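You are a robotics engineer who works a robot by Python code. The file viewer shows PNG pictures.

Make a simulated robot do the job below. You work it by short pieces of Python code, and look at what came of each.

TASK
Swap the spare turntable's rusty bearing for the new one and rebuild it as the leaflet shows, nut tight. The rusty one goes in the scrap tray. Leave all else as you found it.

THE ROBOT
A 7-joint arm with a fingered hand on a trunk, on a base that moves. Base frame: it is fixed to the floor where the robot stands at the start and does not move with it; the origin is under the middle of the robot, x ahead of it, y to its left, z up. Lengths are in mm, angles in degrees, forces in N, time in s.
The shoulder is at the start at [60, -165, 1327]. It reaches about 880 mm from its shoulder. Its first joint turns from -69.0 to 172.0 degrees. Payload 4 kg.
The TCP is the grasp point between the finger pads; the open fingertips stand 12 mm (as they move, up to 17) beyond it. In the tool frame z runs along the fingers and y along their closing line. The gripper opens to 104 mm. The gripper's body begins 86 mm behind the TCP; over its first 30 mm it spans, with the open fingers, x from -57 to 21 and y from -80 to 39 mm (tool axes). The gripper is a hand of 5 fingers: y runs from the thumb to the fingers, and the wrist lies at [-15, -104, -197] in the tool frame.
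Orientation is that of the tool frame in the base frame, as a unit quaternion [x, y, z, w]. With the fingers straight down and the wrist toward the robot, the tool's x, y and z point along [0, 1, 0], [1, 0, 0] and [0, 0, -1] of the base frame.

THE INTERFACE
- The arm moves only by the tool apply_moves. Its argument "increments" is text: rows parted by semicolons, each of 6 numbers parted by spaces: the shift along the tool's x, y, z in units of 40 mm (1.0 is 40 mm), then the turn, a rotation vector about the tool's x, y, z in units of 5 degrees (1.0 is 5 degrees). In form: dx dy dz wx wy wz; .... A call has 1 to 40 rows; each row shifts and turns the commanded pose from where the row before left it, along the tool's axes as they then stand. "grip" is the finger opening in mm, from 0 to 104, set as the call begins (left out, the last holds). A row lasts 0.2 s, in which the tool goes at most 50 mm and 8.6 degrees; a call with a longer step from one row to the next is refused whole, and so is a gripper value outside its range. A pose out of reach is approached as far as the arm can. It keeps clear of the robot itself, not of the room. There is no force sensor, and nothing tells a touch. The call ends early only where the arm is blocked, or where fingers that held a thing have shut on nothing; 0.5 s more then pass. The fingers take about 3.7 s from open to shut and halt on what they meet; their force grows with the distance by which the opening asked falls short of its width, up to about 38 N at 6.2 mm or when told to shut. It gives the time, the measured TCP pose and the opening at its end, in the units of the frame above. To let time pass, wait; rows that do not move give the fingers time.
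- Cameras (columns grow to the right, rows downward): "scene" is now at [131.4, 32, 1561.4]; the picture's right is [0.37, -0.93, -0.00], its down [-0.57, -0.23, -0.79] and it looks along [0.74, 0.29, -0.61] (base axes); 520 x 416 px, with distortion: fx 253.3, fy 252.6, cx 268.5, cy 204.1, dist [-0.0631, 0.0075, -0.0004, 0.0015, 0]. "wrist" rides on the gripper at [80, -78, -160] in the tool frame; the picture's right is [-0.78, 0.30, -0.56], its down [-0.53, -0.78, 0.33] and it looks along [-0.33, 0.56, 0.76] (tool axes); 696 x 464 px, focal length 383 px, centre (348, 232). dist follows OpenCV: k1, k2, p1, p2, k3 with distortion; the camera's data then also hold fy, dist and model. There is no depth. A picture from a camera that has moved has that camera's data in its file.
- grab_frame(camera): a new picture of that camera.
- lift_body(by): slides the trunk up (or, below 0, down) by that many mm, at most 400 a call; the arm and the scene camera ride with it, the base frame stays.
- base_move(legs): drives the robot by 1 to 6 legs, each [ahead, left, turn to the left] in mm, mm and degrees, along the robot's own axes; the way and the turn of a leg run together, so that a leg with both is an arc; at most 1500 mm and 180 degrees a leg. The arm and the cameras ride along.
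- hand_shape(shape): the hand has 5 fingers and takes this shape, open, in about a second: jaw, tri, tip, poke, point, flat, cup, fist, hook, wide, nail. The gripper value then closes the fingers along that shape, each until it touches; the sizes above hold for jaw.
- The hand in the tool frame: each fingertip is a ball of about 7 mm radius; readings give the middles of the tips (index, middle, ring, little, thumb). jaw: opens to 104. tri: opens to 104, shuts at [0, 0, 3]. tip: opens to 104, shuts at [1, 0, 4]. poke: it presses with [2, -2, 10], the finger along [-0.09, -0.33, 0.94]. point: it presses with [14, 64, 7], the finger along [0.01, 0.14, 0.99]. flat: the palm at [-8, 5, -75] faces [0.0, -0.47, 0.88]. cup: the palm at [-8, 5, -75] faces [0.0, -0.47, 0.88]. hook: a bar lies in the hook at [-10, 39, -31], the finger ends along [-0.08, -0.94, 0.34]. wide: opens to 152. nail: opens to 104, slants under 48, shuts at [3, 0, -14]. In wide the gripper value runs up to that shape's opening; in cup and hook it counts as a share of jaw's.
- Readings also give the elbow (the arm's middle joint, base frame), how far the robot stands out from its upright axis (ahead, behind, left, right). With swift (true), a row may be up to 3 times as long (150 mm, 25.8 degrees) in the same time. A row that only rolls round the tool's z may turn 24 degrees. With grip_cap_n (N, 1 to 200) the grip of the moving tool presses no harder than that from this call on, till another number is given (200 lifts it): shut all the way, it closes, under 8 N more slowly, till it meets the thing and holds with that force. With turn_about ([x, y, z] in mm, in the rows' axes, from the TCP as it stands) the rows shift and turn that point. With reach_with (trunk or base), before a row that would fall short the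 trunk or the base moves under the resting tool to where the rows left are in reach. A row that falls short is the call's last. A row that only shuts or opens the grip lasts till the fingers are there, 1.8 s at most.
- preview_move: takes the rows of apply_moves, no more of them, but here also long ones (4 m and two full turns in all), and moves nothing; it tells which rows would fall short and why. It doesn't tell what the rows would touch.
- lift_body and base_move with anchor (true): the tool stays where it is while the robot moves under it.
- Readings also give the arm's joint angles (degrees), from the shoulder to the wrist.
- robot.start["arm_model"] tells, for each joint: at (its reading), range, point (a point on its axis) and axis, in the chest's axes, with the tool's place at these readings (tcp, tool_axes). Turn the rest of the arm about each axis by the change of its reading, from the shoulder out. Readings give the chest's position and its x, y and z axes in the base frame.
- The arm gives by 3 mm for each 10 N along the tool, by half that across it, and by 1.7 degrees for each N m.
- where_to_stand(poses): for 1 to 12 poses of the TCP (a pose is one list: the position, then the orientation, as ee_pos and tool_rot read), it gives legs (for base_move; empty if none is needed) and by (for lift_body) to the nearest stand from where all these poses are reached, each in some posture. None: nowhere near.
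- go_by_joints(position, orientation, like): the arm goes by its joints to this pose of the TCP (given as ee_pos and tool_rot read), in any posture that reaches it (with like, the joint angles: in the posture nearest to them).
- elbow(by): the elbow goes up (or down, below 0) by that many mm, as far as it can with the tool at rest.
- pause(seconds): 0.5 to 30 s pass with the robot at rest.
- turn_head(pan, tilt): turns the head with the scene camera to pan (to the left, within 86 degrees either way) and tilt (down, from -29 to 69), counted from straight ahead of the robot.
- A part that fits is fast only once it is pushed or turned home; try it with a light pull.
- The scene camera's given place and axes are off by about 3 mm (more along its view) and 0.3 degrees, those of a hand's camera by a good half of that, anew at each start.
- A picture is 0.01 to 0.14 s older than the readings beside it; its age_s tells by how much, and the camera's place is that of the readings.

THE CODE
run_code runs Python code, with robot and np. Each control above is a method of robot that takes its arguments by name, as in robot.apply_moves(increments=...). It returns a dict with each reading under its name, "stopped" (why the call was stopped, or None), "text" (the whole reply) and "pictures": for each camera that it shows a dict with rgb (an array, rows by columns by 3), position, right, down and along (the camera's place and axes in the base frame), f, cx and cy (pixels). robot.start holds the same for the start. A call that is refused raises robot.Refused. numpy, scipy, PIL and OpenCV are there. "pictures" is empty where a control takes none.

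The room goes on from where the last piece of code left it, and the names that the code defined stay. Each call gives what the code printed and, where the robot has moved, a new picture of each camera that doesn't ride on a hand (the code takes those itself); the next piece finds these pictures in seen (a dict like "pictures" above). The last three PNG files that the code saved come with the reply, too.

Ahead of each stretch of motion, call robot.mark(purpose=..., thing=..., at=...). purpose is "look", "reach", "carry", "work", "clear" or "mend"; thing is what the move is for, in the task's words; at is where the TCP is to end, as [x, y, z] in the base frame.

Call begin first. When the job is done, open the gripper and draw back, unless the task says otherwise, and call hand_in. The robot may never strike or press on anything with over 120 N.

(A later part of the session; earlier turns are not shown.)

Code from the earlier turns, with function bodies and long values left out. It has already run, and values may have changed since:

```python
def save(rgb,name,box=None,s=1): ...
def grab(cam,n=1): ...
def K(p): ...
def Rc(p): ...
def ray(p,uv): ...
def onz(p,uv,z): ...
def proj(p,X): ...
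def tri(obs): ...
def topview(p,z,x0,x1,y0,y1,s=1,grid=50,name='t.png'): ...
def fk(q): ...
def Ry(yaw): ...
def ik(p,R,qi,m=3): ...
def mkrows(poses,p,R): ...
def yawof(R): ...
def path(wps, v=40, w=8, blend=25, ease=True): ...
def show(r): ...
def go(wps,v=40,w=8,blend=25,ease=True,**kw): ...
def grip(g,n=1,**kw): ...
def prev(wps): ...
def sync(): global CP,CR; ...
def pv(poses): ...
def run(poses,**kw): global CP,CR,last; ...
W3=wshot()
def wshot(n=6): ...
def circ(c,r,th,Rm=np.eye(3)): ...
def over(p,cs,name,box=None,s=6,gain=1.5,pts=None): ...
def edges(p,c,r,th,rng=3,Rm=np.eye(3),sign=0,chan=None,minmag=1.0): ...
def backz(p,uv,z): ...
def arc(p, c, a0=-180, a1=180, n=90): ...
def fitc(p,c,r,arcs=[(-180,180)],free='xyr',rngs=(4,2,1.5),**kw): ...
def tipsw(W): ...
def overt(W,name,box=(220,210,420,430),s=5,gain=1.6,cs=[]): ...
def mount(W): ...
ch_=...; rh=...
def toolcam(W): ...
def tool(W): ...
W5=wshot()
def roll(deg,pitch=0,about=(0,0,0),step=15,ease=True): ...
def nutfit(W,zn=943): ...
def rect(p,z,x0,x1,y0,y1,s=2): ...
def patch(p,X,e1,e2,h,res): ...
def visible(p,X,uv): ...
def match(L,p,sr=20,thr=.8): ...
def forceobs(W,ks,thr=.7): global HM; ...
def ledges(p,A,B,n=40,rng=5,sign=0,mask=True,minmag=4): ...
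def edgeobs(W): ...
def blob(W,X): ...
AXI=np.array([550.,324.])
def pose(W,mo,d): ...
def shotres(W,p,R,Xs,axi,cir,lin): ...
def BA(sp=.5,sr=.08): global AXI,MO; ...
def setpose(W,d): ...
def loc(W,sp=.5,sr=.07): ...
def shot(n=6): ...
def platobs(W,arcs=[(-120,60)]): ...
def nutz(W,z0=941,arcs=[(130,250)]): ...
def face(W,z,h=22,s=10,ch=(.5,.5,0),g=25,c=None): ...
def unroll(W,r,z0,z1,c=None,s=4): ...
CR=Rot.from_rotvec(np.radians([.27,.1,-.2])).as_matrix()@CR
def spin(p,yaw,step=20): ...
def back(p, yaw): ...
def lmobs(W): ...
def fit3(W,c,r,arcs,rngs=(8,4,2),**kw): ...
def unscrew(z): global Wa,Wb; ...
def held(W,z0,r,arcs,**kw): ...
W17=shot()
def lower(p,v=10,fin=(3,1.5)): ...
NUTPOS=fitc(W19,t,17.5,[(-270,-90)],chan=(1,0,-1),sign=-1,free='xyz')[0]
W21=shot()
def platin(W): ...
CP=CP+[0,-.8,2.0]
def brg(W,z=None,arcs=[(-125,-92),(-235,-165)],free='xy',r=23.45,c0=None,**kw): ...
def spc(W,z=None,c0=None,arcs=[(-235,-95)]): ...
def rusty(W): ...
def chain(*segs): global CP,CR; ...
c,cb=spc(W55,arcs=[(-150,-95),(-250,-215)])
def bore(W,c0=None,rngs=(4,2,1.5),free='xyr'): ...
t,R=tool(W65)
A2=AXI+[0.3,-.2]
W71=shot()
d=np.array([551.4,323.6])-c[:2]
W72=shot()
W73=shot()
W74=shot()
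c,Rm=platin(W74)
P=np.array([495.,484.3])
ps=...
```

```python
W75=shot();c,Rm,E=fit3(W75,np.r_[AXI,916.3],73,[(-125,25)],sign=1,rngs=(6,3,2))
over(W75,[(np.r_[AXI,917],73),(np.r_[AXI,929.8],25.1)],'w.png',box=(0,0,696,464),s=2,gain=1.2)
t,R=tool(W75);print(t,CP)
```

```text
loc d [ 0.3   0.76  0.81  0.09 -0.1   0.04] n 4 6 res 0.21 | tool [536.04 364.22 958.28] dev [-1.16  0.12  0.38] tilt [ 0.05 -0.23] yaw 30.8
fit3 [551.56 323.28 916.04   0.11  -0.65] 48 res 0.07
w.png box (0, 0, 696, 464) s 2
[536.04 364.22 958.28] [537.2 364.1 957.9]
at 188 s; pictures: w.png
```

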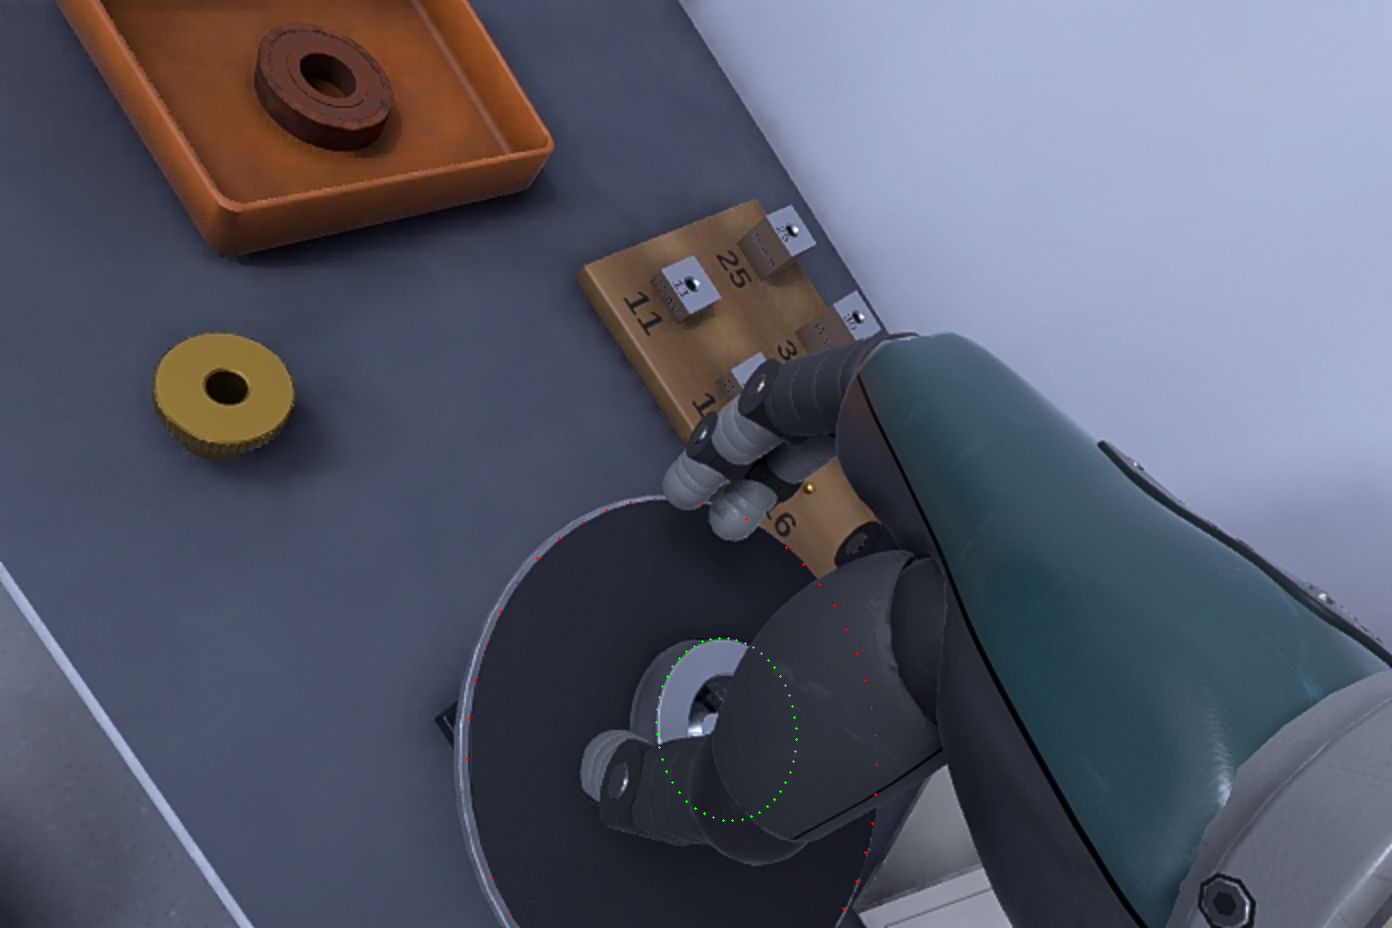

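```python
CP=(CP+t)/2;CR=R
robot.mark(purpose='reach',thing='nut',at=[494,483,880])
P=np.array([494.,483.])
ps=chain(lambda:path([(np.r_[P,950],55),(np.r_[P,898],60)],v=32,blend=18))
r=run(ps,grip=50)
W76=shot();t,R=tool(W76)
def nutc(W,c0=None,arcs=[(-120,-90),(-230,-130)],free='xy'):
    c,rr,E=brg(W,None,arcs,r=17.5,c0=c0,chan=(1,0,-1),sign=-1,free=free,rngs=(6,3,2))
    cb,rb,E=brg(W,None,[(-60,30)],r=12,c0=c-[0,0,29.8],chan=(1,0,-1),sign=-1);return c,cb
c,cb=nutc(W76,NUTPOS,[(-270,-90)],'xyr');print(c-t)
over(W76,[(c,17.5),(cb,12)],'a.png',s=4)
```

```text
t 189.6 pos [494.8, 479.6, 897.2] yaw 60.0 dev [ 0.8 -3.4 -0.8] [-0.16  0.28 -0.02] open 50.0 q [67.7, 35.6, -106.8, 111.9, 37.5, -38.7, 37.8]  
loc d [ 0.04  0.    0.01 -0.01 -0.    0.03] n 0 12 res 0.20 | tool [494.05 480.07 898.27] dev [ 0.05 -2.93  0.27] tilt [-0.13 -0.1 ] yaw 60.0
fit [494.22 484.37 879.7   17.5 ] n 60 med res 0.06
  in tool [ 1.98  3.86 18.56]
fit [494.14 484.35 849.9   12.  ] n 30 med res 0.06
  in tool [ 2.01  3.88 48.36]
[  0.17   4.3  -18.57]
a.png box (219, 220, 419, 390) s 4
at 190 s; pictures: scene, a.png
```

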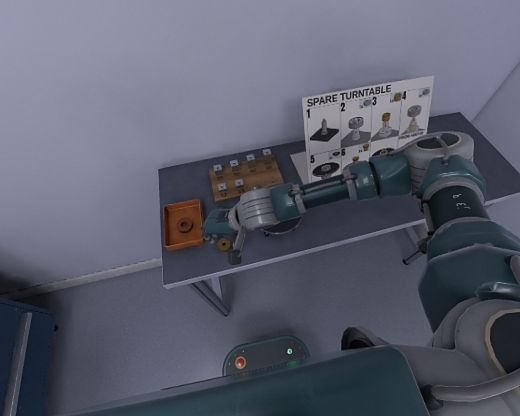

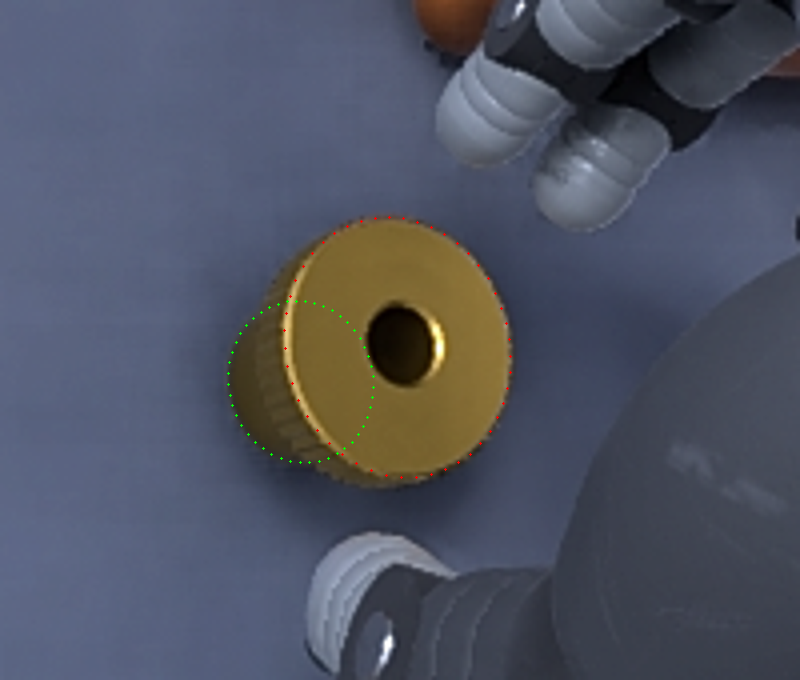

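```python
r=run([(CP+[-.2,2.8,-z],CR) for z in (7,15,18.8)])
W77=shot();c,cb=nutc(W77,c);t,R=tool(W77);assert np.linalg.norm((c-t))<3
r=grip(20,grip_cap_n=14)
W78=shot();nutc(W78,c);nutc(W78)
robot.mark(purpose='carry',thing='nut',at=[551,324,947])
A2=AXI+[0.3,1.5]
ps=chain(lambda:[(CP+[0,0,d],CR) for d in (4,14)],
   lambda:path([(np.r_[CP[:2],975],85),(np.r_[A2,985],200)],v=36,w=8.4,blend=25))
r=run(ps)
W79=shot();c,cb=nutc(W79)
ch_,rh,E=fitc(W79,np.r_[AXI,929.8],25.1,[(-110,80)],sign=-1)
over(W79,[(c,17.5),(cb,12),(ch_,rh),(np.r_[AXI,920],4)],'a.png',box=(220,220,420,400),s=5)
```

```text
t 191.3 pos [494.4, 485.6, 877.8] yaw 59.9 dev [ 0.6 -0.2 -1.4] [-0.08  0.14 -0.13] open 50.0 q [64.9, 34.0, -106.6, 109.0, 35.2, -37.7, 38.2]  
loc d [-0.38 -0.02 -0.09 -0.01  0.03  0.03] n 0 11 res 0.15 | tool [494.22 484.68 876.31] dev [ 0.42 -1.12 -2.89] tilt [-0.18 -0.04] yaw 60.0
fit [493.39 483.07 879.7   17.5 ] n 43 med res 0.07
  in tool [-0.08 -1.82 -3.39]
fit [493.77 483.26 849.9   12.  ] n 30 med res 0.01
  in tool [-0.38 -1.41 26.41]
Traceback (most recent call last):
  File "code77", line 3, in <module>
    W77=shot();c,cb=nutc(W77,c);t,R=tool(W77);assert np.linalg.norm((c-t))<3
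                                                     ^^^^^^^^^^^^^^^^^^^^^^^
AssertionError
at 191 s; pictures: scene
```

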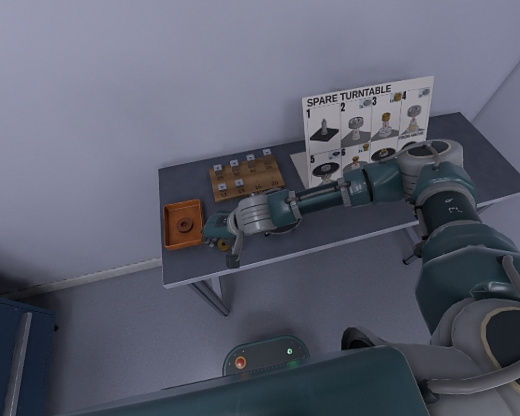

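```python
c,rr,E=brg(W77,None,[(-260,-90)],r=17.5,c0=c,chan=(1,0,-1),sign=-1,free='xyz');d=c-t;print(d)
r=run([(CP+[-.4,-.8,np.clip(d[2]*.6,1,2)],CR)],grip=20,grip_cap_n=14);print(r['fingertips'])
W78=shot();nutc(W78,np.r_[494,484,879.7]);nutc(W78)
overt(W78,'a.png',box=(240,200,440,400),s=4)
```

```text
fit [494.91 483.49 877.77  17.5 ] n 56 med res 0.06
  in tool [-1.19 -0.7  -1.46]
[ 0.69 -1.2   1.46]
t 191.9 pos [494.2, 485.0, 880.1] yaw 60.0 dev [ 0.8  0.  -0.1] [-0.08  0.14 -0.02] open 29.8 q [65.0, 34.2, -106.6, 109.3, 35.2, -37.8, 38.2]  
[[9.1, 20.8, 3.5], [-9.7, 21.5, 4.6], [-24.8, -7.1, -54.9], [-35.9, -8.6, -62.7], [0.5, -23.6, 2.9]]
loc d [-0.2  -0.01 -0.05  0.01  0.01 -0.03] n 0 12 res 0.12 | tool [493.02 483.8  879.37] dev [-0.38 -1.2  -0.83] tilt [-0.12 -0.03] yaw 60.1
fit [494.49 482.75 879.7   17.5 ] n 43 med res 0.06
  in tool [-1.81 -0.18 -0.34]
fit [494.33 482.81 849.9   12.  ] n 30 med res 0.06
  in tool [-1.68 -0.15 29.46]
fit [494.76 482.81 879.37  17.5 ] n 43 med res 0.06
  in tool [-2.    0.01 -0.  ]
fit [494.5  482.87 849.57  12.  ] n 30 med res 0.06
  in tool [-1.8  -0.03 29.8 ]
at 192 s; pictures: scene, a.png
```

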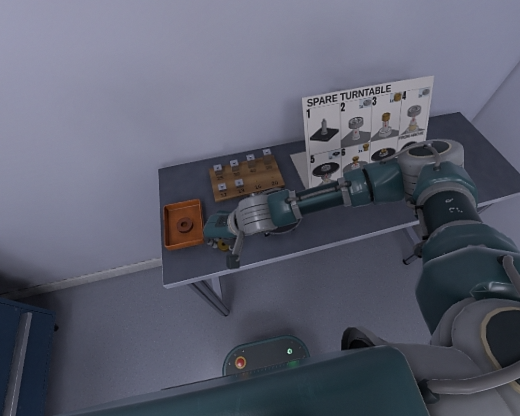

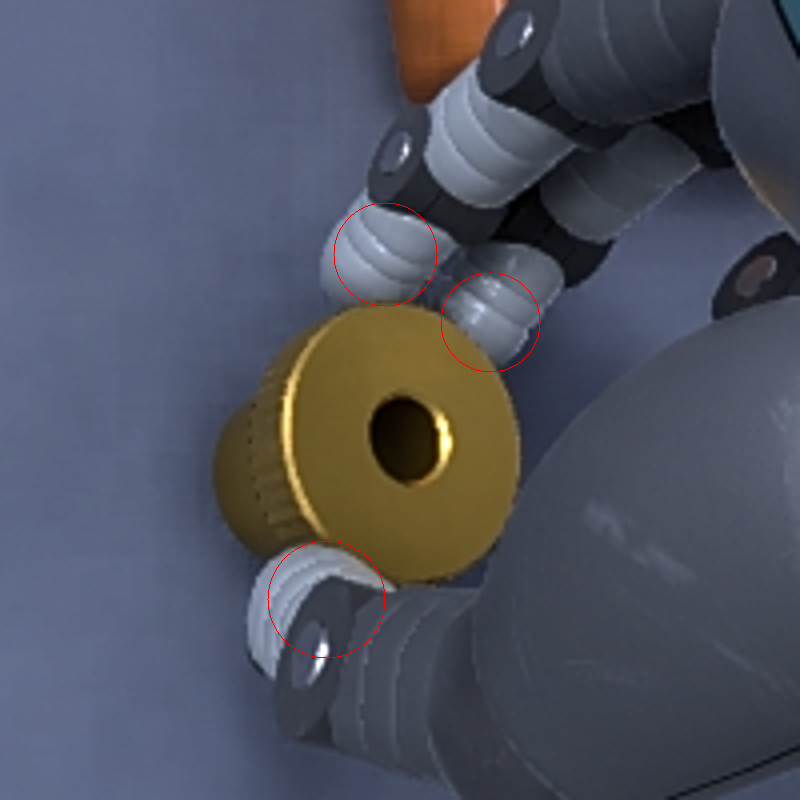

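```python
robot.mark(purpose='carry',thing='nut',at=[551,324,947])
A2=AXI+[0.3,1.2]-(Ry(200)@[-1.5,0,0])[:2]
ps=chain(lambda:[(CP+[0,0,d],CR) for d in (4,14)],
   lambda:path([(np.r_[CP[:2],975],85),(np.r_[A2,985],200)],v=36,w=8.4,blend=25))
r=run(ps)
W79=shot();c,cb=nutc(W79)
ch_,rh,E=fitc(W79,np.r_[AXI,929.8],25.1,[(-110,80)],sign=-1)
over(W79,[(c,17.5),(cb,12),(ch_,rh),(np.r_[AXI,920],4)],'a.png',box=(220,220,420,400),s=5)
```

```text
t 196.3 pos [551.1, 325.5, 983.8] yaw 200.2 dev [-0.84  1.98 -1.2 ] [-0.23 -0.12  0.2 ] open 30.7 q [87.1, 25.0, -110.3, 80.3, 111.3, -99.4, -147.0]  
loc d [-0.14 -0.01  0.1  -0.02  0.02 -0.03] n 0 14 res 0.16 | tool [552.25 325.33 984.58] dev [ 0.31  1.81 -0.42] tilt [ 0.03 -0.15] yaw 200.3
fit [550.4  327.55 984.58  17.5 ] n 43 med res 0.11
  in tool [-2.73  0.97 -0.01]
fit [550.95 327.09 954.78  12.  ] n 30 med res 0.06
  in tool [-2.18  0.6  29.79]
fit [551.12 323.41 929.8   24.71] n 63 med res 0.07
a.png box (220, 220, 420, 400) s 5
at 196 s; pictures: scene, a.png
```

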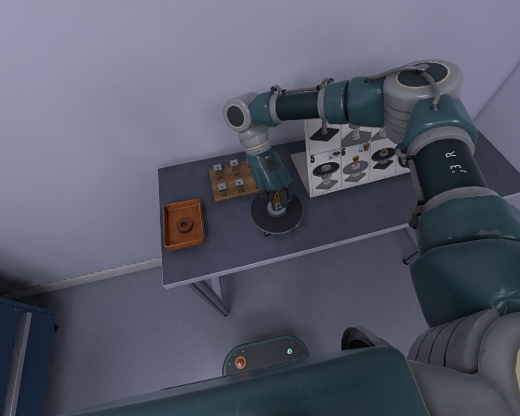

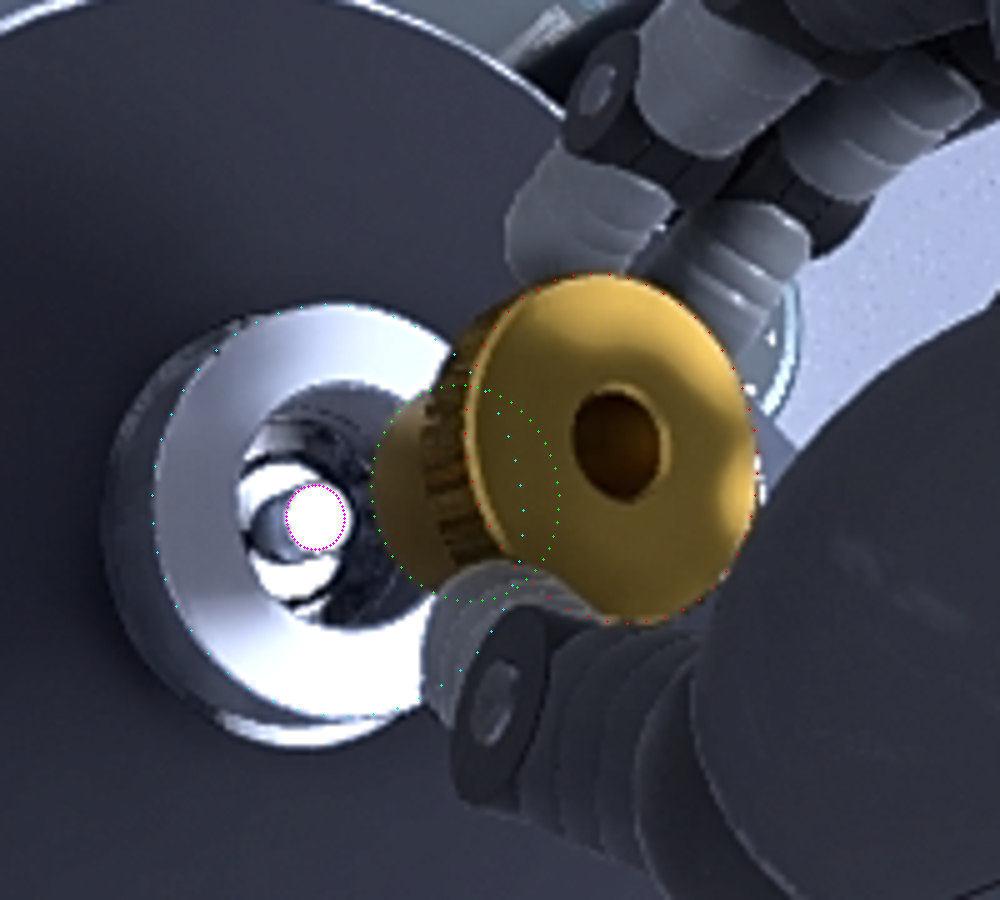

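```python
for W in (W78,W79,W17): brg(W,None,[(-120,-90),(-250,-130)],r=17.5,chan=(1,0,-1),sign=-1,free='xyz')
r=run([(CP+[0,-2.3,-z],CR) for z in (7,17,22)])
W80=shot();t,R=tool(W80);c,cb=nutc(W80,t+[0,0,.8])
ch_,rh,E=fitc(W80,np.r_[AXI,929.8],24.8,[(-90,60)],sign=-1,free='xy');c1,Rm,E=fit3(W80,np.r_[AXI,916.3],73,[(-125,55)],sign=1,rngs=(4,3,2));fit3(W79,np.r_[AXI,916.3],73,[(-125,55)],sign=1,rngs=(4,3,2))
over(W80,[(c,17.5),(cb,12),(ch_,rh),(np.r_[AXI,920],4)],'a.png',box=(220,220,420,400),s=5)
```

```text
fit [494.61 482.79 879.53  17.5 ] n 50 med res 0.06
  in tool [-1.89 -0.08 -0.17]
fit [550.27 327.61 984.42  17.5 ] n 50 med res 0.11
  in tool [-2.82  1.07  0.15]
fit [495.73 484.55 914.1   17.5 ] n 50 med res 0.06
  in tool [0.34 1.23 0.83]
t 197.4 pos [552.5, 322.7, 962.1] yaw 200.0 dev [ 0.56  1.48 -0.9 ] [-0.07 -0.09 -0.05] open 30.8 q [84.7, 24.7, -110.7, 78.6, 109.6, -97.9, -148.0]  
loc d [-0.04 -0.    0.03 -0.01  0.01 -0.01] n 0 12 res 0.13 | tool [551.84 320.89 961.64] dev [-0.1  -0.33 -1.36] tilt [ 0.01 -0.28] yaw 200.1
fit [550.46 323.23 962.44  17.5 ] n 43 med res 0.07
  in tool [-2.67  0.49 -0.81]
fit [550.58 322.75 932.64  12.  ] n 30 med res 0.14
  in tool [-2.32  0.5  28.99]
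fit [551.39 322.38 929.8   24.8 ] n 49 med res 0.10
fit3 [550.81 322.84 915.65  -0.38   0.41] 58 res 0.05
fit3 [550.8  323.82 916.22  -0.4    0.23] 60 res 0.06
a.png box (220, 220, 420, 400) s 5
at 197 s; pictures: scene, a.png
```

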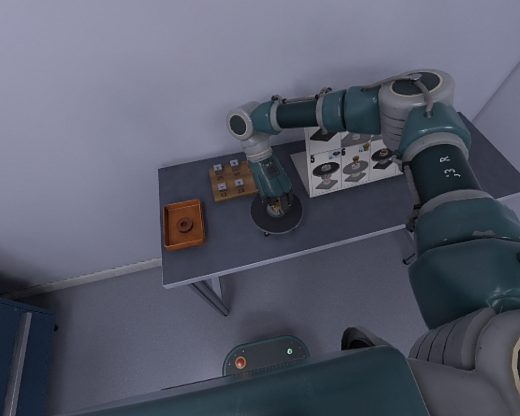

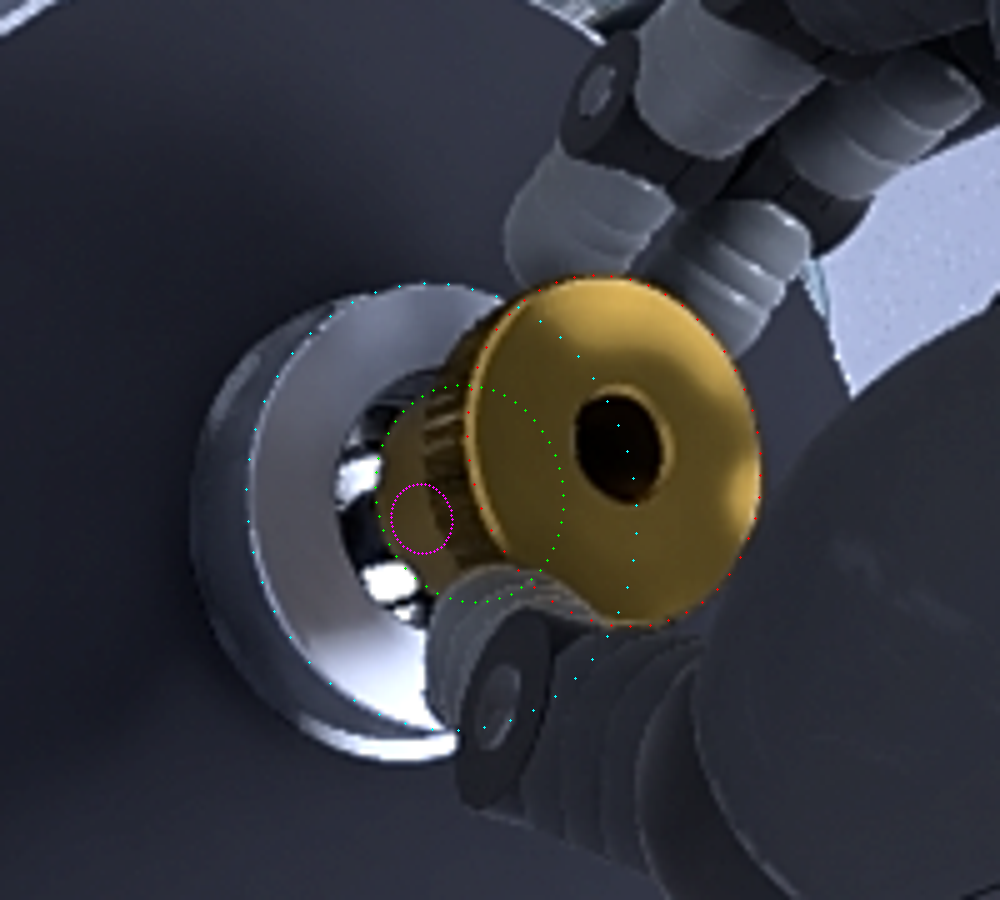

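```python
def rel(W,z=None):
    t,R=tool(W);c1,Rm,E=fit3(W,np.r_[AXI,916.3],73,[(-125,55)],sign=1,rngs=(4,3,2))
    ch_,rh,E=fitc(W,c1+[0,0,13.6],24.8,[(-90,60)],sign=-1,free='xy')
    c,rr,E=brg(W,None,[(-120,-90),(-250,-130)],r=17.5,chan=(1,0,-1),sign=-1,free='xy',rngs=(6,3,2))
    cz,rr,E=brg(W,None,[(-120,-90),(-250,-130)],r=17.5,c0=np.r_[ch_[:2],t[2]],chan=(1,0,-1),sign=-1,free='z',rngs=(6,3,2))
    print('>> nut-hub (at tcp height)',c-ch_,'| nut top if on axis %.2f'%(cz[2]-c1[2]+916.2));return c,cz,ch_
r=run([(CP+[.5,0,-z],CR) for z in (3,7,10)])
W81=shot();c,cz,ch_=rel(W81);d=ch_-c
assert np.linalg.norm(d[:2])<1.8
r=run([(CP+[.3*d[0],.3*d[1],-z],CR) for z in (1.5,3.5,5.5,7)])
W82=shot();c,cz,ch_=rel(W82)
overt(W82,'a.png',box=(240,200,440,400),s=4,cs=[(cz,17.5),(ch_,24.8)])
```

```text
t 198.3 pos [552.2, 321.1, 952.8] yaw 200.0 dev [-0.24 -0.12 -0.2 ] [-0.16 -0.03 -0.05] open 30.8 q [83.7, 24.3, -110.8, 77.6, 108.9, -97.4, -148.6]  
loc d [-0.09 -0.    0.07 -0.    0.01 -0.  ] n 0 11 res 0.17 | tool [552.19 321.12 952.04] dev [-0.25 -0.09 -0.96] tilt [-0.06 -0.12] yaw 200.1
fit3 [550.28 324.01 915.37  -0.69   0.42] 57 res 0.06
fit [550.61 323.63 928.97  24.8 ] n 48 med res 0.10
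fit [550.19 323.75 952.04  17.5 ] n 50 med res 0.06
  in tool [-3.15  0.98 -0.  ]
fit [550.61 323.63 952.54  17.5 ] n 50 med res 0.07
  in tool [-2.9   0.62 -0.51]
>> nut-hub (at tcp height) [-0.42  0.12 23.07] | nut top if on axis 953.37
t 199.3 pos [552.3, 321.3, 947.1] yaw 200.0 dev [-0.26  0.12  1.1 ] [-0.16 -0.03 -0.05] open 30.9 q [83.0, 23.9, -110.9, 76.7, 108.4, -97.1, -148.9]  
loc d [-0.13 -0.01  0.11  0.01  0.02  0.01] n 0 11 res 0.08 | tool [553.56 321.35 946.72] dev [1.   0.17 0.72] tilt [-0.04 -0.25] yaw 200.0
fit3 [551.13 323.75 916.31  -0.49   0.49] 57 res 0.05
fit [551.63 323.4  929.91  24.8 ] n 46 med res 0.06
fit [551.13 324.02 946.72  17.5 ] n 50 med res 0.06
  in tool [-3.34  1.37 -0.01]
fit [551.63 323.4  947.56  17.5 ] n 50 med res 0.18
  in tool [-2.58  1.12 -0.85]
>> nut-hub (at tcp height) [-0.5   0.63 16.82] | nut top if on axis 947.46
at 199 s; pictures: scene, a.png
```

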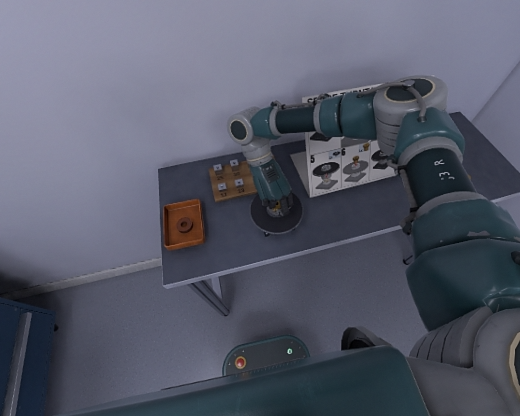

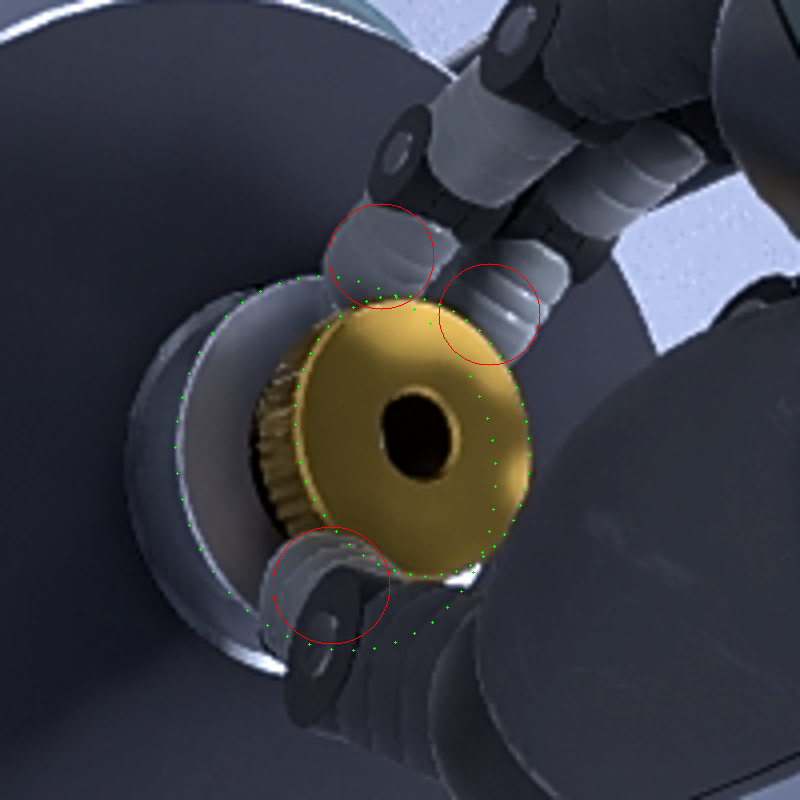

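```python
robot.mark(purpose='work',thing='nut (screw on)',at=[551,324,946])
r=run(roll(-235,4,(-2.5,.7,0),step=12));print(r['fingertips'])
W83=shot();z=nutz(W83,946,[(90,115),(190,250)])
overt(W83,'a.png',box=(240,200,440,400),s=4,cs=[(np.r_[AXI,z],17.5)])
```

```text
t 203.8 pos [553.8, 326.9, 945.2] yaw -35.0 dev [1.89 1.16 1.81] [ 0.62 -0.19  0.03] open 29.1 q [60.1, 40.1, -90.3, 117.4, 26.5, -98.3, 113.5]  
[[8.4, 20.2, 3.9], [-8.8, 23.9, 3.1], [-24.5, -4.0, -65.1], [-36.6, -4.8, -69.7], [0.8, -21.7, 2.0]]
loc d [-0.46 -0.02  0.38 -0.01  0.06 -0.06] n 36 0 res 0.39 | tool [551.89 327.01 945.29] dev [-0.03  1.26  1.9 ] tilt [0.2  0.59] yaw -35.0
fit [551.13 323.73 946.26  17.5 ] n 28 med res 0.07
at 204 s; pictures: scene, a.png
```

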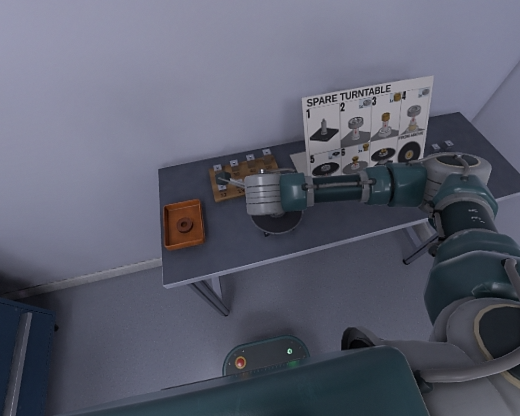

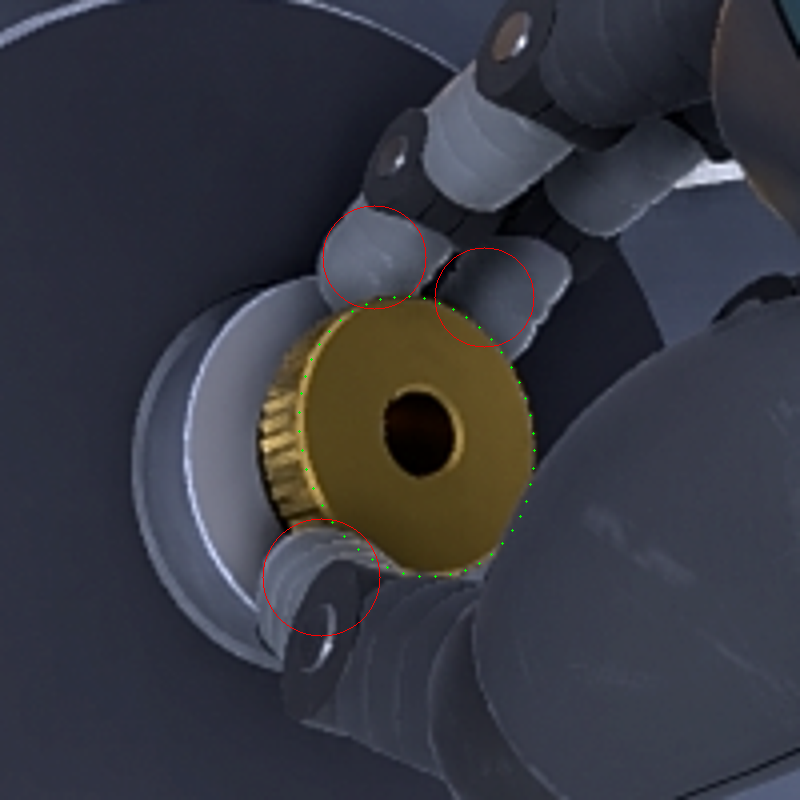

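```python
OFFS=np.array([-.3,0.2,.5])
def screw(z,deg=235,cap=14,step=16,dz=0):
    global Wa,Wb,OFFS
    grip(42)
    run(back(np.r_[AXI,z+dz]+OFFS,200))
    Wa=shot();t,R=tool(Wa);c1,Rm,E=fit3(Wa,np.r_[AXI,916.3],73,[(-125,55)],sign=1,rngs=(4,3,2))
    c,rr,E=brg(Wa,None,[(-260,-90)],r=17.5,c0=np.r_[AXI,z+c1[2]-916.1],chan=(1,0,-1),sign=-1,rngs=(6,3,2))
    d=c-R@[0,.7,dz]-t;print('>> off',d);assert np.linalg.norm(d)<4.5
    d=np.where(abs(d)>1,d*.5,0);OFFS=OFFS+d
    r=run([(CP+d,CR)],grip=20,grip_cap_n=cap)
    r=run(roll(-deg,2.5,(0,.5,0),step=step));print(r['fingertips'])
    Wb=shot();fit3(Wb,np.r_[AXI,916.3],73,[(-125,55)],sign=1,rngs=(4,3,2));z1=nutz(Wb,z-1,[(90,115),(190,250)])
    t,R=tool(Wb);print('>> nut top %.2f'%z1,'in tool',(np.r_[AXI,z1]-t)@R)
    overt(Wb,'b.png',box=(240,200,440,400),s=3,cs=[(np.r_[AXI,z1],17.5)]);return z1
z=screw(946.2)
assert z<945.9
z=screw(z)
```

```text
t 205.3 pos [551.6, 325.6, 943.2] yaw -35.1 dev [-0.31 -0.14 -0.19] [ 0.    0.   -0.08] open 42.8 q [59.8, 39.8, -90.4, 117.1, 26.3, -98.6, 113.4]  
tips [[9.5, 27.8, 3.4], [-8.7, 27.7, 3.7], [-25.4, -6.5, -57.4], [-36.7, -8.9, -63.9], [-0.1, -29.2, 3.7]]
t 208.7 pos [550.0, 324.4, 945.7] yaw 200.2 dev [-0.83  0.47 -1.  ] [0.16 0.03 0.2 ] open 42.7 q [80.9, 24.4, -107.7, 77.1, 106.3, -98.5, -148.3]  
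loc d [-0.39 -0.02  0.32  0.    0.06  0.  ] n 0 11 res 0.05 | tool [550.79 324.55 945.8 ] dev [-0.04  0.63 -0.9 ] tilt [-0.13  0.22] yaw 200.2
fit3 [551.35 323.26 916.39  -0.5    0.46] 57 res 0.06
fit [551.85 323.31 946.49  17.5 ] n 56 med res 0.05
  in tool [ 1.53 -0.58 -0.7 ]
>> off [ 1.73 -1.    0.69]
t 209.8 pos [551.6, 324.1, 946.1] yaw 200.0 dev [-0.09  0.17 -0.6 ] [-0.07 -0.09  0.04] open 31.4 q [80.9, 24.4, -107.7, 77.1, 106.3, -98.5, -148.1]  
t 213.7 pos [550.2, 323.0, 945.6] yaw -35.4 dev [-0.61 -1.04  0.53] [ 0.26  0.   -0.38] open 29.4 q [56.2, 40.4, -85.9, 117.6, 24.7, -99.9, 110.7]  
[[9.0, 22.3, 4.1], [-9.2, 21.5, 2.5], [-24.7, -6.0, -66.4], [-37.4, -6.1, -71.1], [1.1, -22.4, 3.0]]
loc d [-0.27  0.1   0.56  0.04 -0.   -0.09] n 35 0 res 0.34 | tool [549.75 323.56 945.25] dev [-1.06 -0.49  0.18] tilt [-0.12  0.39] yaw -35.3
fit3 [551.02 323.4  916.18   0.11  -0.75] 58 res 0.04
fit [551.13 323.73 945.3   17.5 ] n 28 med res 0.09
>> nut top 945.30 in tool [ 0.93  1.02 -0.05]
t 215.2 pos [550.3, 323.5, 945.4] yaw -35.2 dev [-0.51 -0.54  0.33] [ 0.15  0.21 -0.23] open 42.4 q [56.3, 40.2, -85.8, 117.5, 24.8, -100.0, 110.5]  
tips [[8.8, 27.1, 3.6], [-9.1, 27.0, 2.2], [-25.4, -6.7, -58.3], [-37.6, -7.6, -63.6], [-0.5, -28.4, 3.0]]
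t 218.5 pos [550.7, 323.8, 945.4] yaw 200.0 dev [-0.99 -0.13 -0.4 ] [ 0.16  0.03 -0.05] open 42.4 q [79.1, 24.7, -104.9, 76.7, 104.3, -100.2, -147.9]  
loc d [-0.72 -0.04  0.59 -0.02  0.1  -0.02] n 0 11 res 0.15 | tool [551.69 324.51 945.34] dev [ 0.01  0.58 -0.46] tilt [-0.11  0.13] yaw 200.1
fit3 [550.95 323.   915.97  -0.29   0.46] 58 res 0.05
fit [551.72 322.92 945.17  17.5 ] n 56 med res 0.06
  in tool [1.5  0.52 0.17]
>> off [ 0.68 -1.34 -0.17]
t 219.6 pos [552.5, 323.0, 944.6] yaw 199.8 dev [ 0.81 -0.25 -1.2 ] [ 0.    0.   -0.21] open 31.3 q [79.0, 24.7, -104.9, 76.6, 104.3, -100.1, -147.7]  
t 223.4 pos [551.2, 323.0, 943.6] yaw -35.1 dev [ 0.39 -0.37 -0.57] [ 0.26 -0.25 -0.08] open 30.4 q [53.4, 40.2, -83.0, 117.6, 22.5, -100.5, 108.8]  
[[9.1, 22.6, 4.5], [-8.5, 22.6, 3.6], [-26.4, -3.8, -65.3], [-37.3, -4.2, -70.1], [-0.5, -22.3, 2.6]]
loc d [-0.95 -0.09 -0.24  0.1   0.01 -0.03] n 35 0 res 0.28 | tool [549.73 324.37 944.13] dev [-1.08  1.   -0.04] tilt [0.2  0.29] yaw -35.1
fit3 [551.03 323.48 916.54   0.03  -0.46] 58 res 0.05
fit [551.13 323.73 944.33  17.5 ] n 28 med res 0.08
>> nut top 944.33 in tool [ 0.28  1.51 -0.19]
at 223 s; pictures: scene, b.png
```

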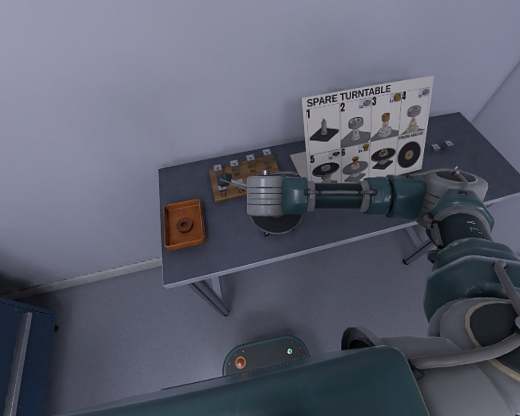

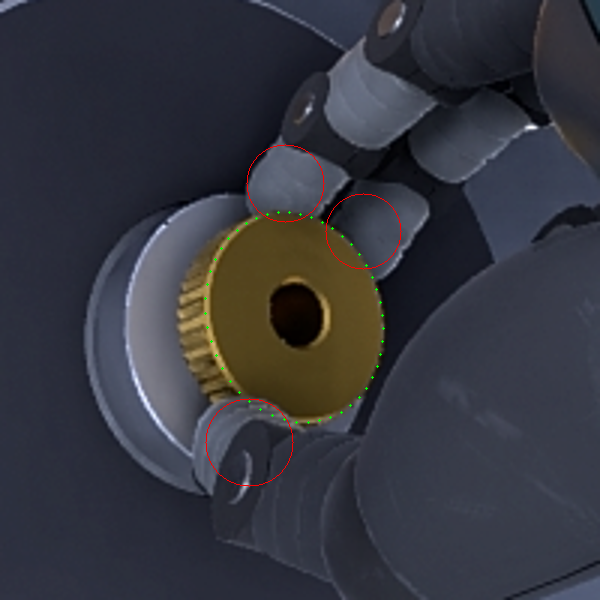

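```python
z=screw(z,dz=.3)
assert z<943.9
z=screw(z,dz=.9)
```

```text
t 224.9 pos [551.7, 322.5, 943.2] yaw -35.1 dev [ 0.89 -0.87 -0.97] [ 0.05 -0.1  -0.08] open 41.9 q [53.4, 40.0, -83.0, 117.4, 22.6, -100.8, 108.6]  
tips [[7.5, 29.2, 4.6], [-9.0, 27.1, 3.1], [-25.1, -7.3, -59.0], [-35.4, -8.2, -64.8], [0.3, -28.3, 3.7]]
t 228.2 pos [551.7, 322.7, 945.9] yaw 199.6 dev [ 0.01 -0.55  0.77] [ 0.33  0.47 -0.37] open 42.6 q [80.7, 24.5, -107.4, 76.5, 106.5, -99.0, -148.5]  
loc d [-0.17 -0.01  0.14  0.01  0.03  0.01] n 0 11 res 0.08 | tool [551.61 322.66 945.65] dev [-0.08 -0.6   0.52] tilt [-0.5  0.2] yaw 199.8
fit3 [550.78 323.04 915.76  -0.51   0.41] 57 res 0.05
fit [551.41 323.05 943.99  17.5 ] n 56 med res 0.06
  in tool [-0.42  0.04  1.66]
>> off [ 0.47  0.62 -1.36]
t 229.3 pos [552.7, 324.3, 945.8] yaw 199.8 dev [1.01 1.05 1.35] [ 0.16  0.03 -0.21] open 31.7 q [80.7, 24.5, -107.4, 76.8, 106.2, -98.6, -148.2]  
t 233.1 pos [551.4, 324.5, 944.3] yaw -35.5 dev [0.59 1.13 1.49] [ 0.21 -0.15 -0.49] open 30.3 q [55.5, 40.1, -85.3, 117.4, 23.9, -100.3, 110.5]  
[[8.1, 21.9, 3.9], [-9.0, 21.7, 3.5], [-24.8, -5.1, -66.4], [-37.9, -6.1, -69.6], [-0.6, -22.6, 2.8]]
loc d [ 0.76  0.27 -0.82  0.03  0.05  0.06] n 36 0 res 0.27 | tool [550.48 324.88 944.28] dev [-0.33  1.51  1.47] tilt [0.13 0.15] yaw -35.3
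fit3 [550.91 323.39 916.5    0.04  -0.58] 57 res 0.06
fit [551.13 323.73 943.37  17.5 ] n 28 med res 0.11
>> nut top 943.37 in tool [-0.57  1.19  0.91]
t 234.6 pos [552.4, 323.3, 944.0] yaw -35.3 dev [ 1.59 -0.07  1.19] [-0.15  0.05 -0.33] open 42.3 q [55.6, 40.0, -85.4, 117.3, 24.1, -100.4, 110.2]  
tips [[9.2, 28.4, 4.0], [-9.3, 27.7, 3.9], [-24.0, -6.7, -59.2], [-35.8, -8.3, -64.8], [-1.5, -28.9, 2.9]]
t 237.9 pos [552.5, 324.2, 945.1] yaw 199.8 dev [0.81 0.95 1.01] [-0.19  0.13 -0.21] open 42.4 q [79.4, 24.3, -105.9, 75.9, 104.9, -99.7, -148.2]  
loc d [-0.36 -0.02  0.3   0.01  0.05  0.01] n 0 11 res 0.16 | tool [552.68 324.43 943.15] dev [ 0.99  1.18 -0.94] tilt [-0.18 -0.16] yaw 199.8
fit3 [550.51 324.36 915.81  -0.08   0.36] 58 res 0.06
fit [551.48 324.16 943.08  17.5 ] n 56 med res 0.07
  in tool [-0.15  1.22  0.07]
>> off [-0.54 -0.03  0.83]
t 239.0 pos [552.5, 324.3, 944.8] yaw 199.6 dev [0.81 1.05 0.71] [-0.35  0.1  -0.37] open 31.6 q [79.4, 24.3, -105.9, 76.0, 104.8, -99.7, -147.9]  
t 242.7 pos [550.5, 323.9, 943.0] yaw -35.2 dev [-0.31  0.53  0.55] [ 0.21 -0.41 -0.23] open 30.4 q [54.0, 40.2, -84.0, 117.5, 22.7, -100.2, 109.5]  
[[9.5, 20.6, 3.0], [-8.0, 21.7, 4.2], [-24.6, -3.9, -66.5], [-37.8, -5.3, -69.7], [-0.9, -22.4, 1.8]]
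loc d [-0.49  0.72  0.71  0.05 -0.   -0.08] n 35 0 res 0.32 | tool [550.56 324.55 942.8 ] dev [-0.25  1.18  0.35] tilt [0.35 0.25] yaw -35.1
fit3 [551.05 323.4  916.07   0.24  -0.8 ] 57 res 0.04
fit [551.13 323.73 942.28  17.5 ] n 28 med res 0.07
>> nut top 942.28 in tool [-0.35  0.94  0.53]
at 243 s; pictures: scene, b.png
```

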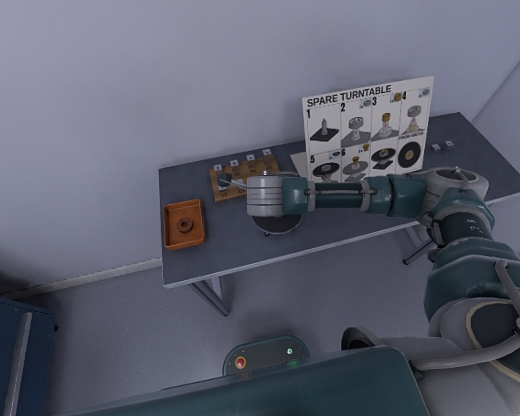

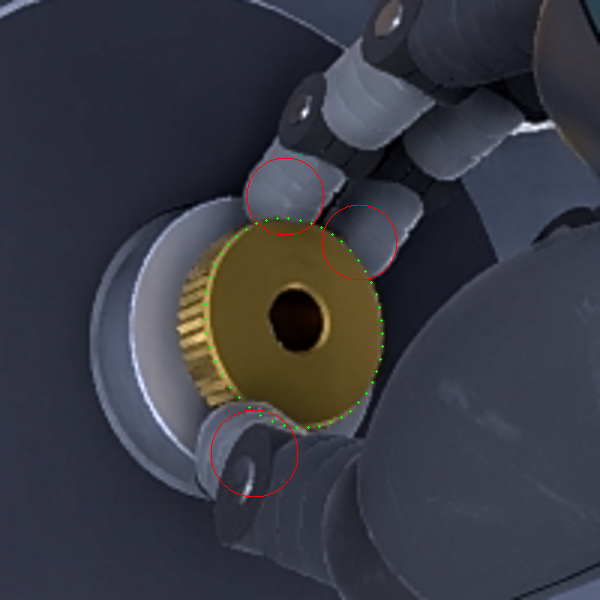

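```python
z=screw(z,dz=1.0)
```

```text
t 244.2 pos [552.0, 322.7, 943.4] yaw -35.2 dev [ 1.19 -0.67  0.95] [ 0.11 -0.2  -0.23] open 42.1 q [54.2, 40.1, -84.0, 117.3, 23.0, -100.3, 109.2]  
tips [[8.8, 27.4, 2.7], [-8.1, 28.5, 3.6], [-25.5, -6.8, -59.9], [-36.3, -8.0, -64.7], [-1.4, -27.6, 2.5]]
t 247.4 pos [553.1, 322.5, 943.4] yaw 199.6 dev [ 1.41 -0.75  0.3 ] [ 0.39  0.15 -0.37] open 42.6 q [79.2, 24.8, -105.5, 76.3, 104.9, -99.7, -148.3]  
loc d [ 0.44  0.02 -0.36  0.02 -0.06  0.02] n 0 11 res 0.18 | tool [551.58 322.84 942.98] dev [-0.11 -0.41 -0.11] tilt [-0.19  0.28] yaw 199.7
fit3 [550.34 323.59 915.72  -0.77   0.31] 57 res 0.04
fit [550.8  323.71 941.9   17.5 ] n 56 med res 0.06
  in tool [-1.07  0.43  1.09]
>> off [-0.11  1.1  -0.08]
t 248.5 pos [553.8, 323.2, 943.1] yaw 199.4 dev [ 2.11 -0.61  0.  ] [ 0.07  0.09 -0.62] open 30.9 q [79.3, 24.6, -105.5, 76.1, 104.9, -99.7, -147.9]  
t 252.4 pos [551.9, 324.6, 941.9] yaw -35.1 dev [1.09 0.68 0.44] [ 0.11 -0.46 -0.08] open 28.7 q [54.3, 39.9, -84.2, 116.9, 22.8, -100.1, 109.5]  
[[8.2, 20.5, 4.0], [-9.6, 21.7, 3.0], [-24.8, -5.3, -65.6], [-36.8, -7.0, -70.1], [-0.9, -21.5, 3.1]]
loc d [-1.43  0.69  0.26 -0.01  0.05 -0.08] n 35 0 res 0.38 | tool [551.23 324.98 942.69] dev [0.42 1.05 1.22] tilt [0.41 0.14] yaw -35.2
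fit3 [551.21 323.22 916.25   0.16  -0.36] 57 res 0.05
fit [551.13 323.73 941.3   17.5 ] n 28 med res 0.14
>> nut top 941.30 in tool [-1.09  0.63  1.38]
at 252 s; pictures: scene, b.png
```

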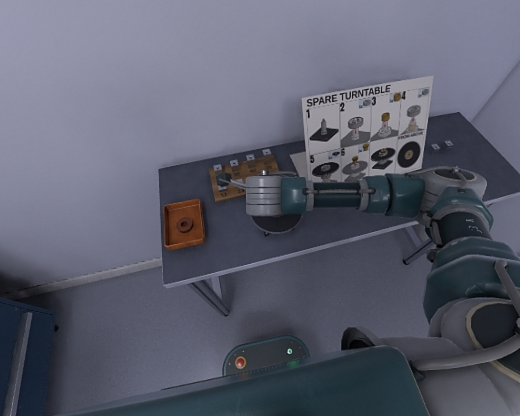

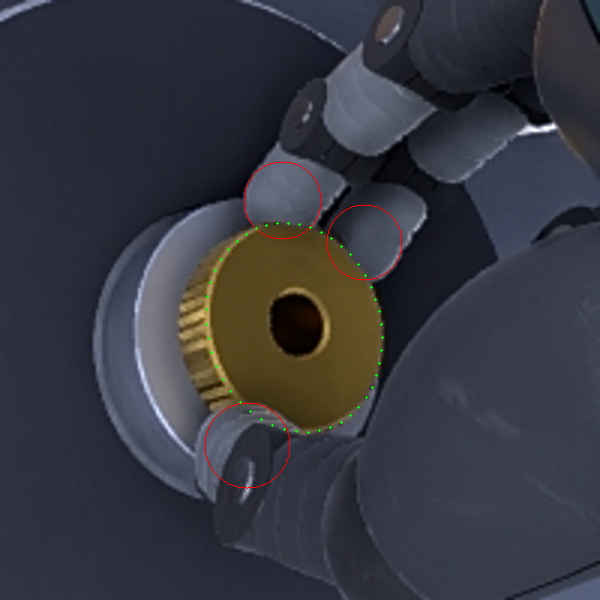

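```python
robot.mark(purpose='work',thing='nut (tighten)',at=[551,324,942])
Wt=[Wb]
grip(42)
run(back(np.r_[AXI+[-.1,-.3],941.8],100))
Wa=shot();platobs(Wa);loc(Wa);t,R=tool(Wa)
c,rr,E=brg(Wa,None,[(-260,-90)],r=17.5,c0=np.r_[AXI,941.3],chan=(1,0,-1),sign=-1,rngs=(6,3,2));d=c-R@[.5,.7,.6]-t;print('>> off',d);assert np.linalg.norm(d)<4
d=np.where(abs(d)>1,d*.5,0)
r=run([(CP+d,CR)],grip=20,grip_cap_n=30)
Wt+=[Wa,shot()]
r=run(roll(-50,1.5,(0,.5,0),step=8));print(r['fingertips']);Wt.append(shot())
r=run(roll(-19,1.5,(0,.5,0),step=6));print(r['fingertips']);Wt.append(shot())
def strip(W):
    c,rr,E=brg(W,None,[(-120,-90),(-250,-170)],r=17.5,c0=np.r_[AXI,941.2],chan=(1,0,-1),sign=-1,rngs=(6,3,2))
    return unroll(W,17.5,931,942,c=c[:2],s=7)[:,7*50:7*270]
save(np.clip(np.vstack([strip(W) for W in [W3,W5]+Wt])*1.6,0,255),'a.png')
overt(Wt[-1],'b.png',box=(240,200,440,400),s=4)
```

```text
t 253.9 pos [552.3, 323.2, 941.7] yaw -35.2 dev [ 1.49 -0.72  0.24] [-0.15  0.05 -0.23] open 43.9 q [54.3, 39.7, -84.0, 116.7, 23.2, -100.5, 109.1]  
tips [[8.4, 27.8, 4.2], [-9.3, 27.9, 3.9], [-25.5, -7.4, -58.3], [-37.4, -7.9, -63.5], [0.3, -28.7, 3.6]]
t 256.3 pos [552.7, 321.8, 942.7] yaw 99.8 dev [ 1.67 -1.63  0.9 ] [ 0.24 -0.09 -0.24] open 43.7 q [72.7, 50.4, -97.7, 93.8, 114.5, -52.3, -72.3]  
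loc d [ 0.61  0.03 -0.1  -0.   -0.06 -0.02] n 0 21 res 0.07 | tool [552.34 322.24 942.85] dev [ 1.32 -1.19  1.05] tilt [0.08 0.26] yaw 99.8
fit [551.55 323.04 916.99  73.21] n 55 med res 0.06
loc d [ 0.45  0.82 -0.42  0.02 -0.07 -0.02] n 0 21 res 0.14 | tool [552.21 323.09 942.58] dev [ 1.18 -0.34  0.78] tilt [0.09 0.28] yaw 99.8
fit [551.21 323.93 941.3   17.5 ] n 56 med res 0.06
  in tool [0.84 0.99 1.28]
>> off [-0.39  0.23 -0.68]
t 257.4 pos [552.3, 322.9, 941.6] yaw 99.5 dev [ 1.27 -0.53 -0.2 ] [ 0.34  0.03 -0.48] open 30.2 q [72.7, 50.4, -97.7, 93.8, 114.6, -52.2, -72.2]  
loc d [-0.22 -0.01  0.04  0.    0.02  0.02] n 0 21 res 0.05 | tool [552.58 323.76 942.82] dev [1.56 0.34 1.02] tilt [-0.03  0.35] yaw 99.6
t 259.5 pos [553.9, 323.5, 943.0] yaw 49.9 dev [ 3.28 -0.04  1.41] [ 0.39 -0.26 -0.13] open 26.1 q [74.8, 57.9, -105.4, 112.4, 59.2, -31.1, 17.1]  
[[9.0, 19.8, 4.0], [-9.6, 23.2, 4.2], [-25.2, -5.0, -64.0], [-35.8, -6.0, -69.3], [-4.6, -21.6, 3.6]]
loc d [-0.04  0.2   0.14  0.03 -0.01 -0.01] n 4 10 res 0.15 | tool [553.86 322.48 942.9 ] dev [ 3.25 -1.05  1.31] tilt [0.28 0.42] yaw 49.9
t 261.0 pos [556.4, 316.5, 941.9] yaw 30.9 dev [ 5.89 -7.16  0.39] [ 0.09 -0.31 -0.08] open 24.3 q [66.0, 58.2, -96.5, 117.5, 37.0, -43.9, 48.2]  
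[[9.3, 20.9, 3.8], [-10.5, 16.1, 1.5], [-25.3, -3.6, -64.7], [-37.1, -6.5, -71.5], [-3.6, -18.7, 1.7]]
loc d [-1.65 -0.1   0.56  0.02  0.08 -0.01] n 8 2 res 0.36 | tool [554.95 317.89 942.18] dev [ 4.44 -5.77  0.67] tilt [0.33 0.15] yaw 31.0
fit [551.07 323.98 941.2   17.5 ] n 36 med res 0.03
  in tool [ 7.22  0.25 63.54]
fit [551.17 323.73 941.2   17.5 ] n 36 med res 0.07
  in tool [-1.    2.21  1.67]
fit [551.19 323.55 941.2   17.5 ] n 36 med res 0.12
  in tool [-1.19  0.79  1.48]
fit [551.23 324.04 941.2   17.5 ] n 36 med res 0.06
  in tool [0.81 1.1  1.38]
fit [551.38 323.96 941.2   17.5 ] n 36 med res 0.07
  in tool [1.16 0.38 1.62]
fit [551.61 323.79 941.2   17.5 ] n 32 med res 0.09
  in tool [ 2.56 -0.47  1.7 ]
fit [551.2 324.  941.2  17.5] n 36 med res 0.12
  in tool [ 7.17 -0.07  0.97]
at 261 s; pictures: scene, a.png, b.png
```

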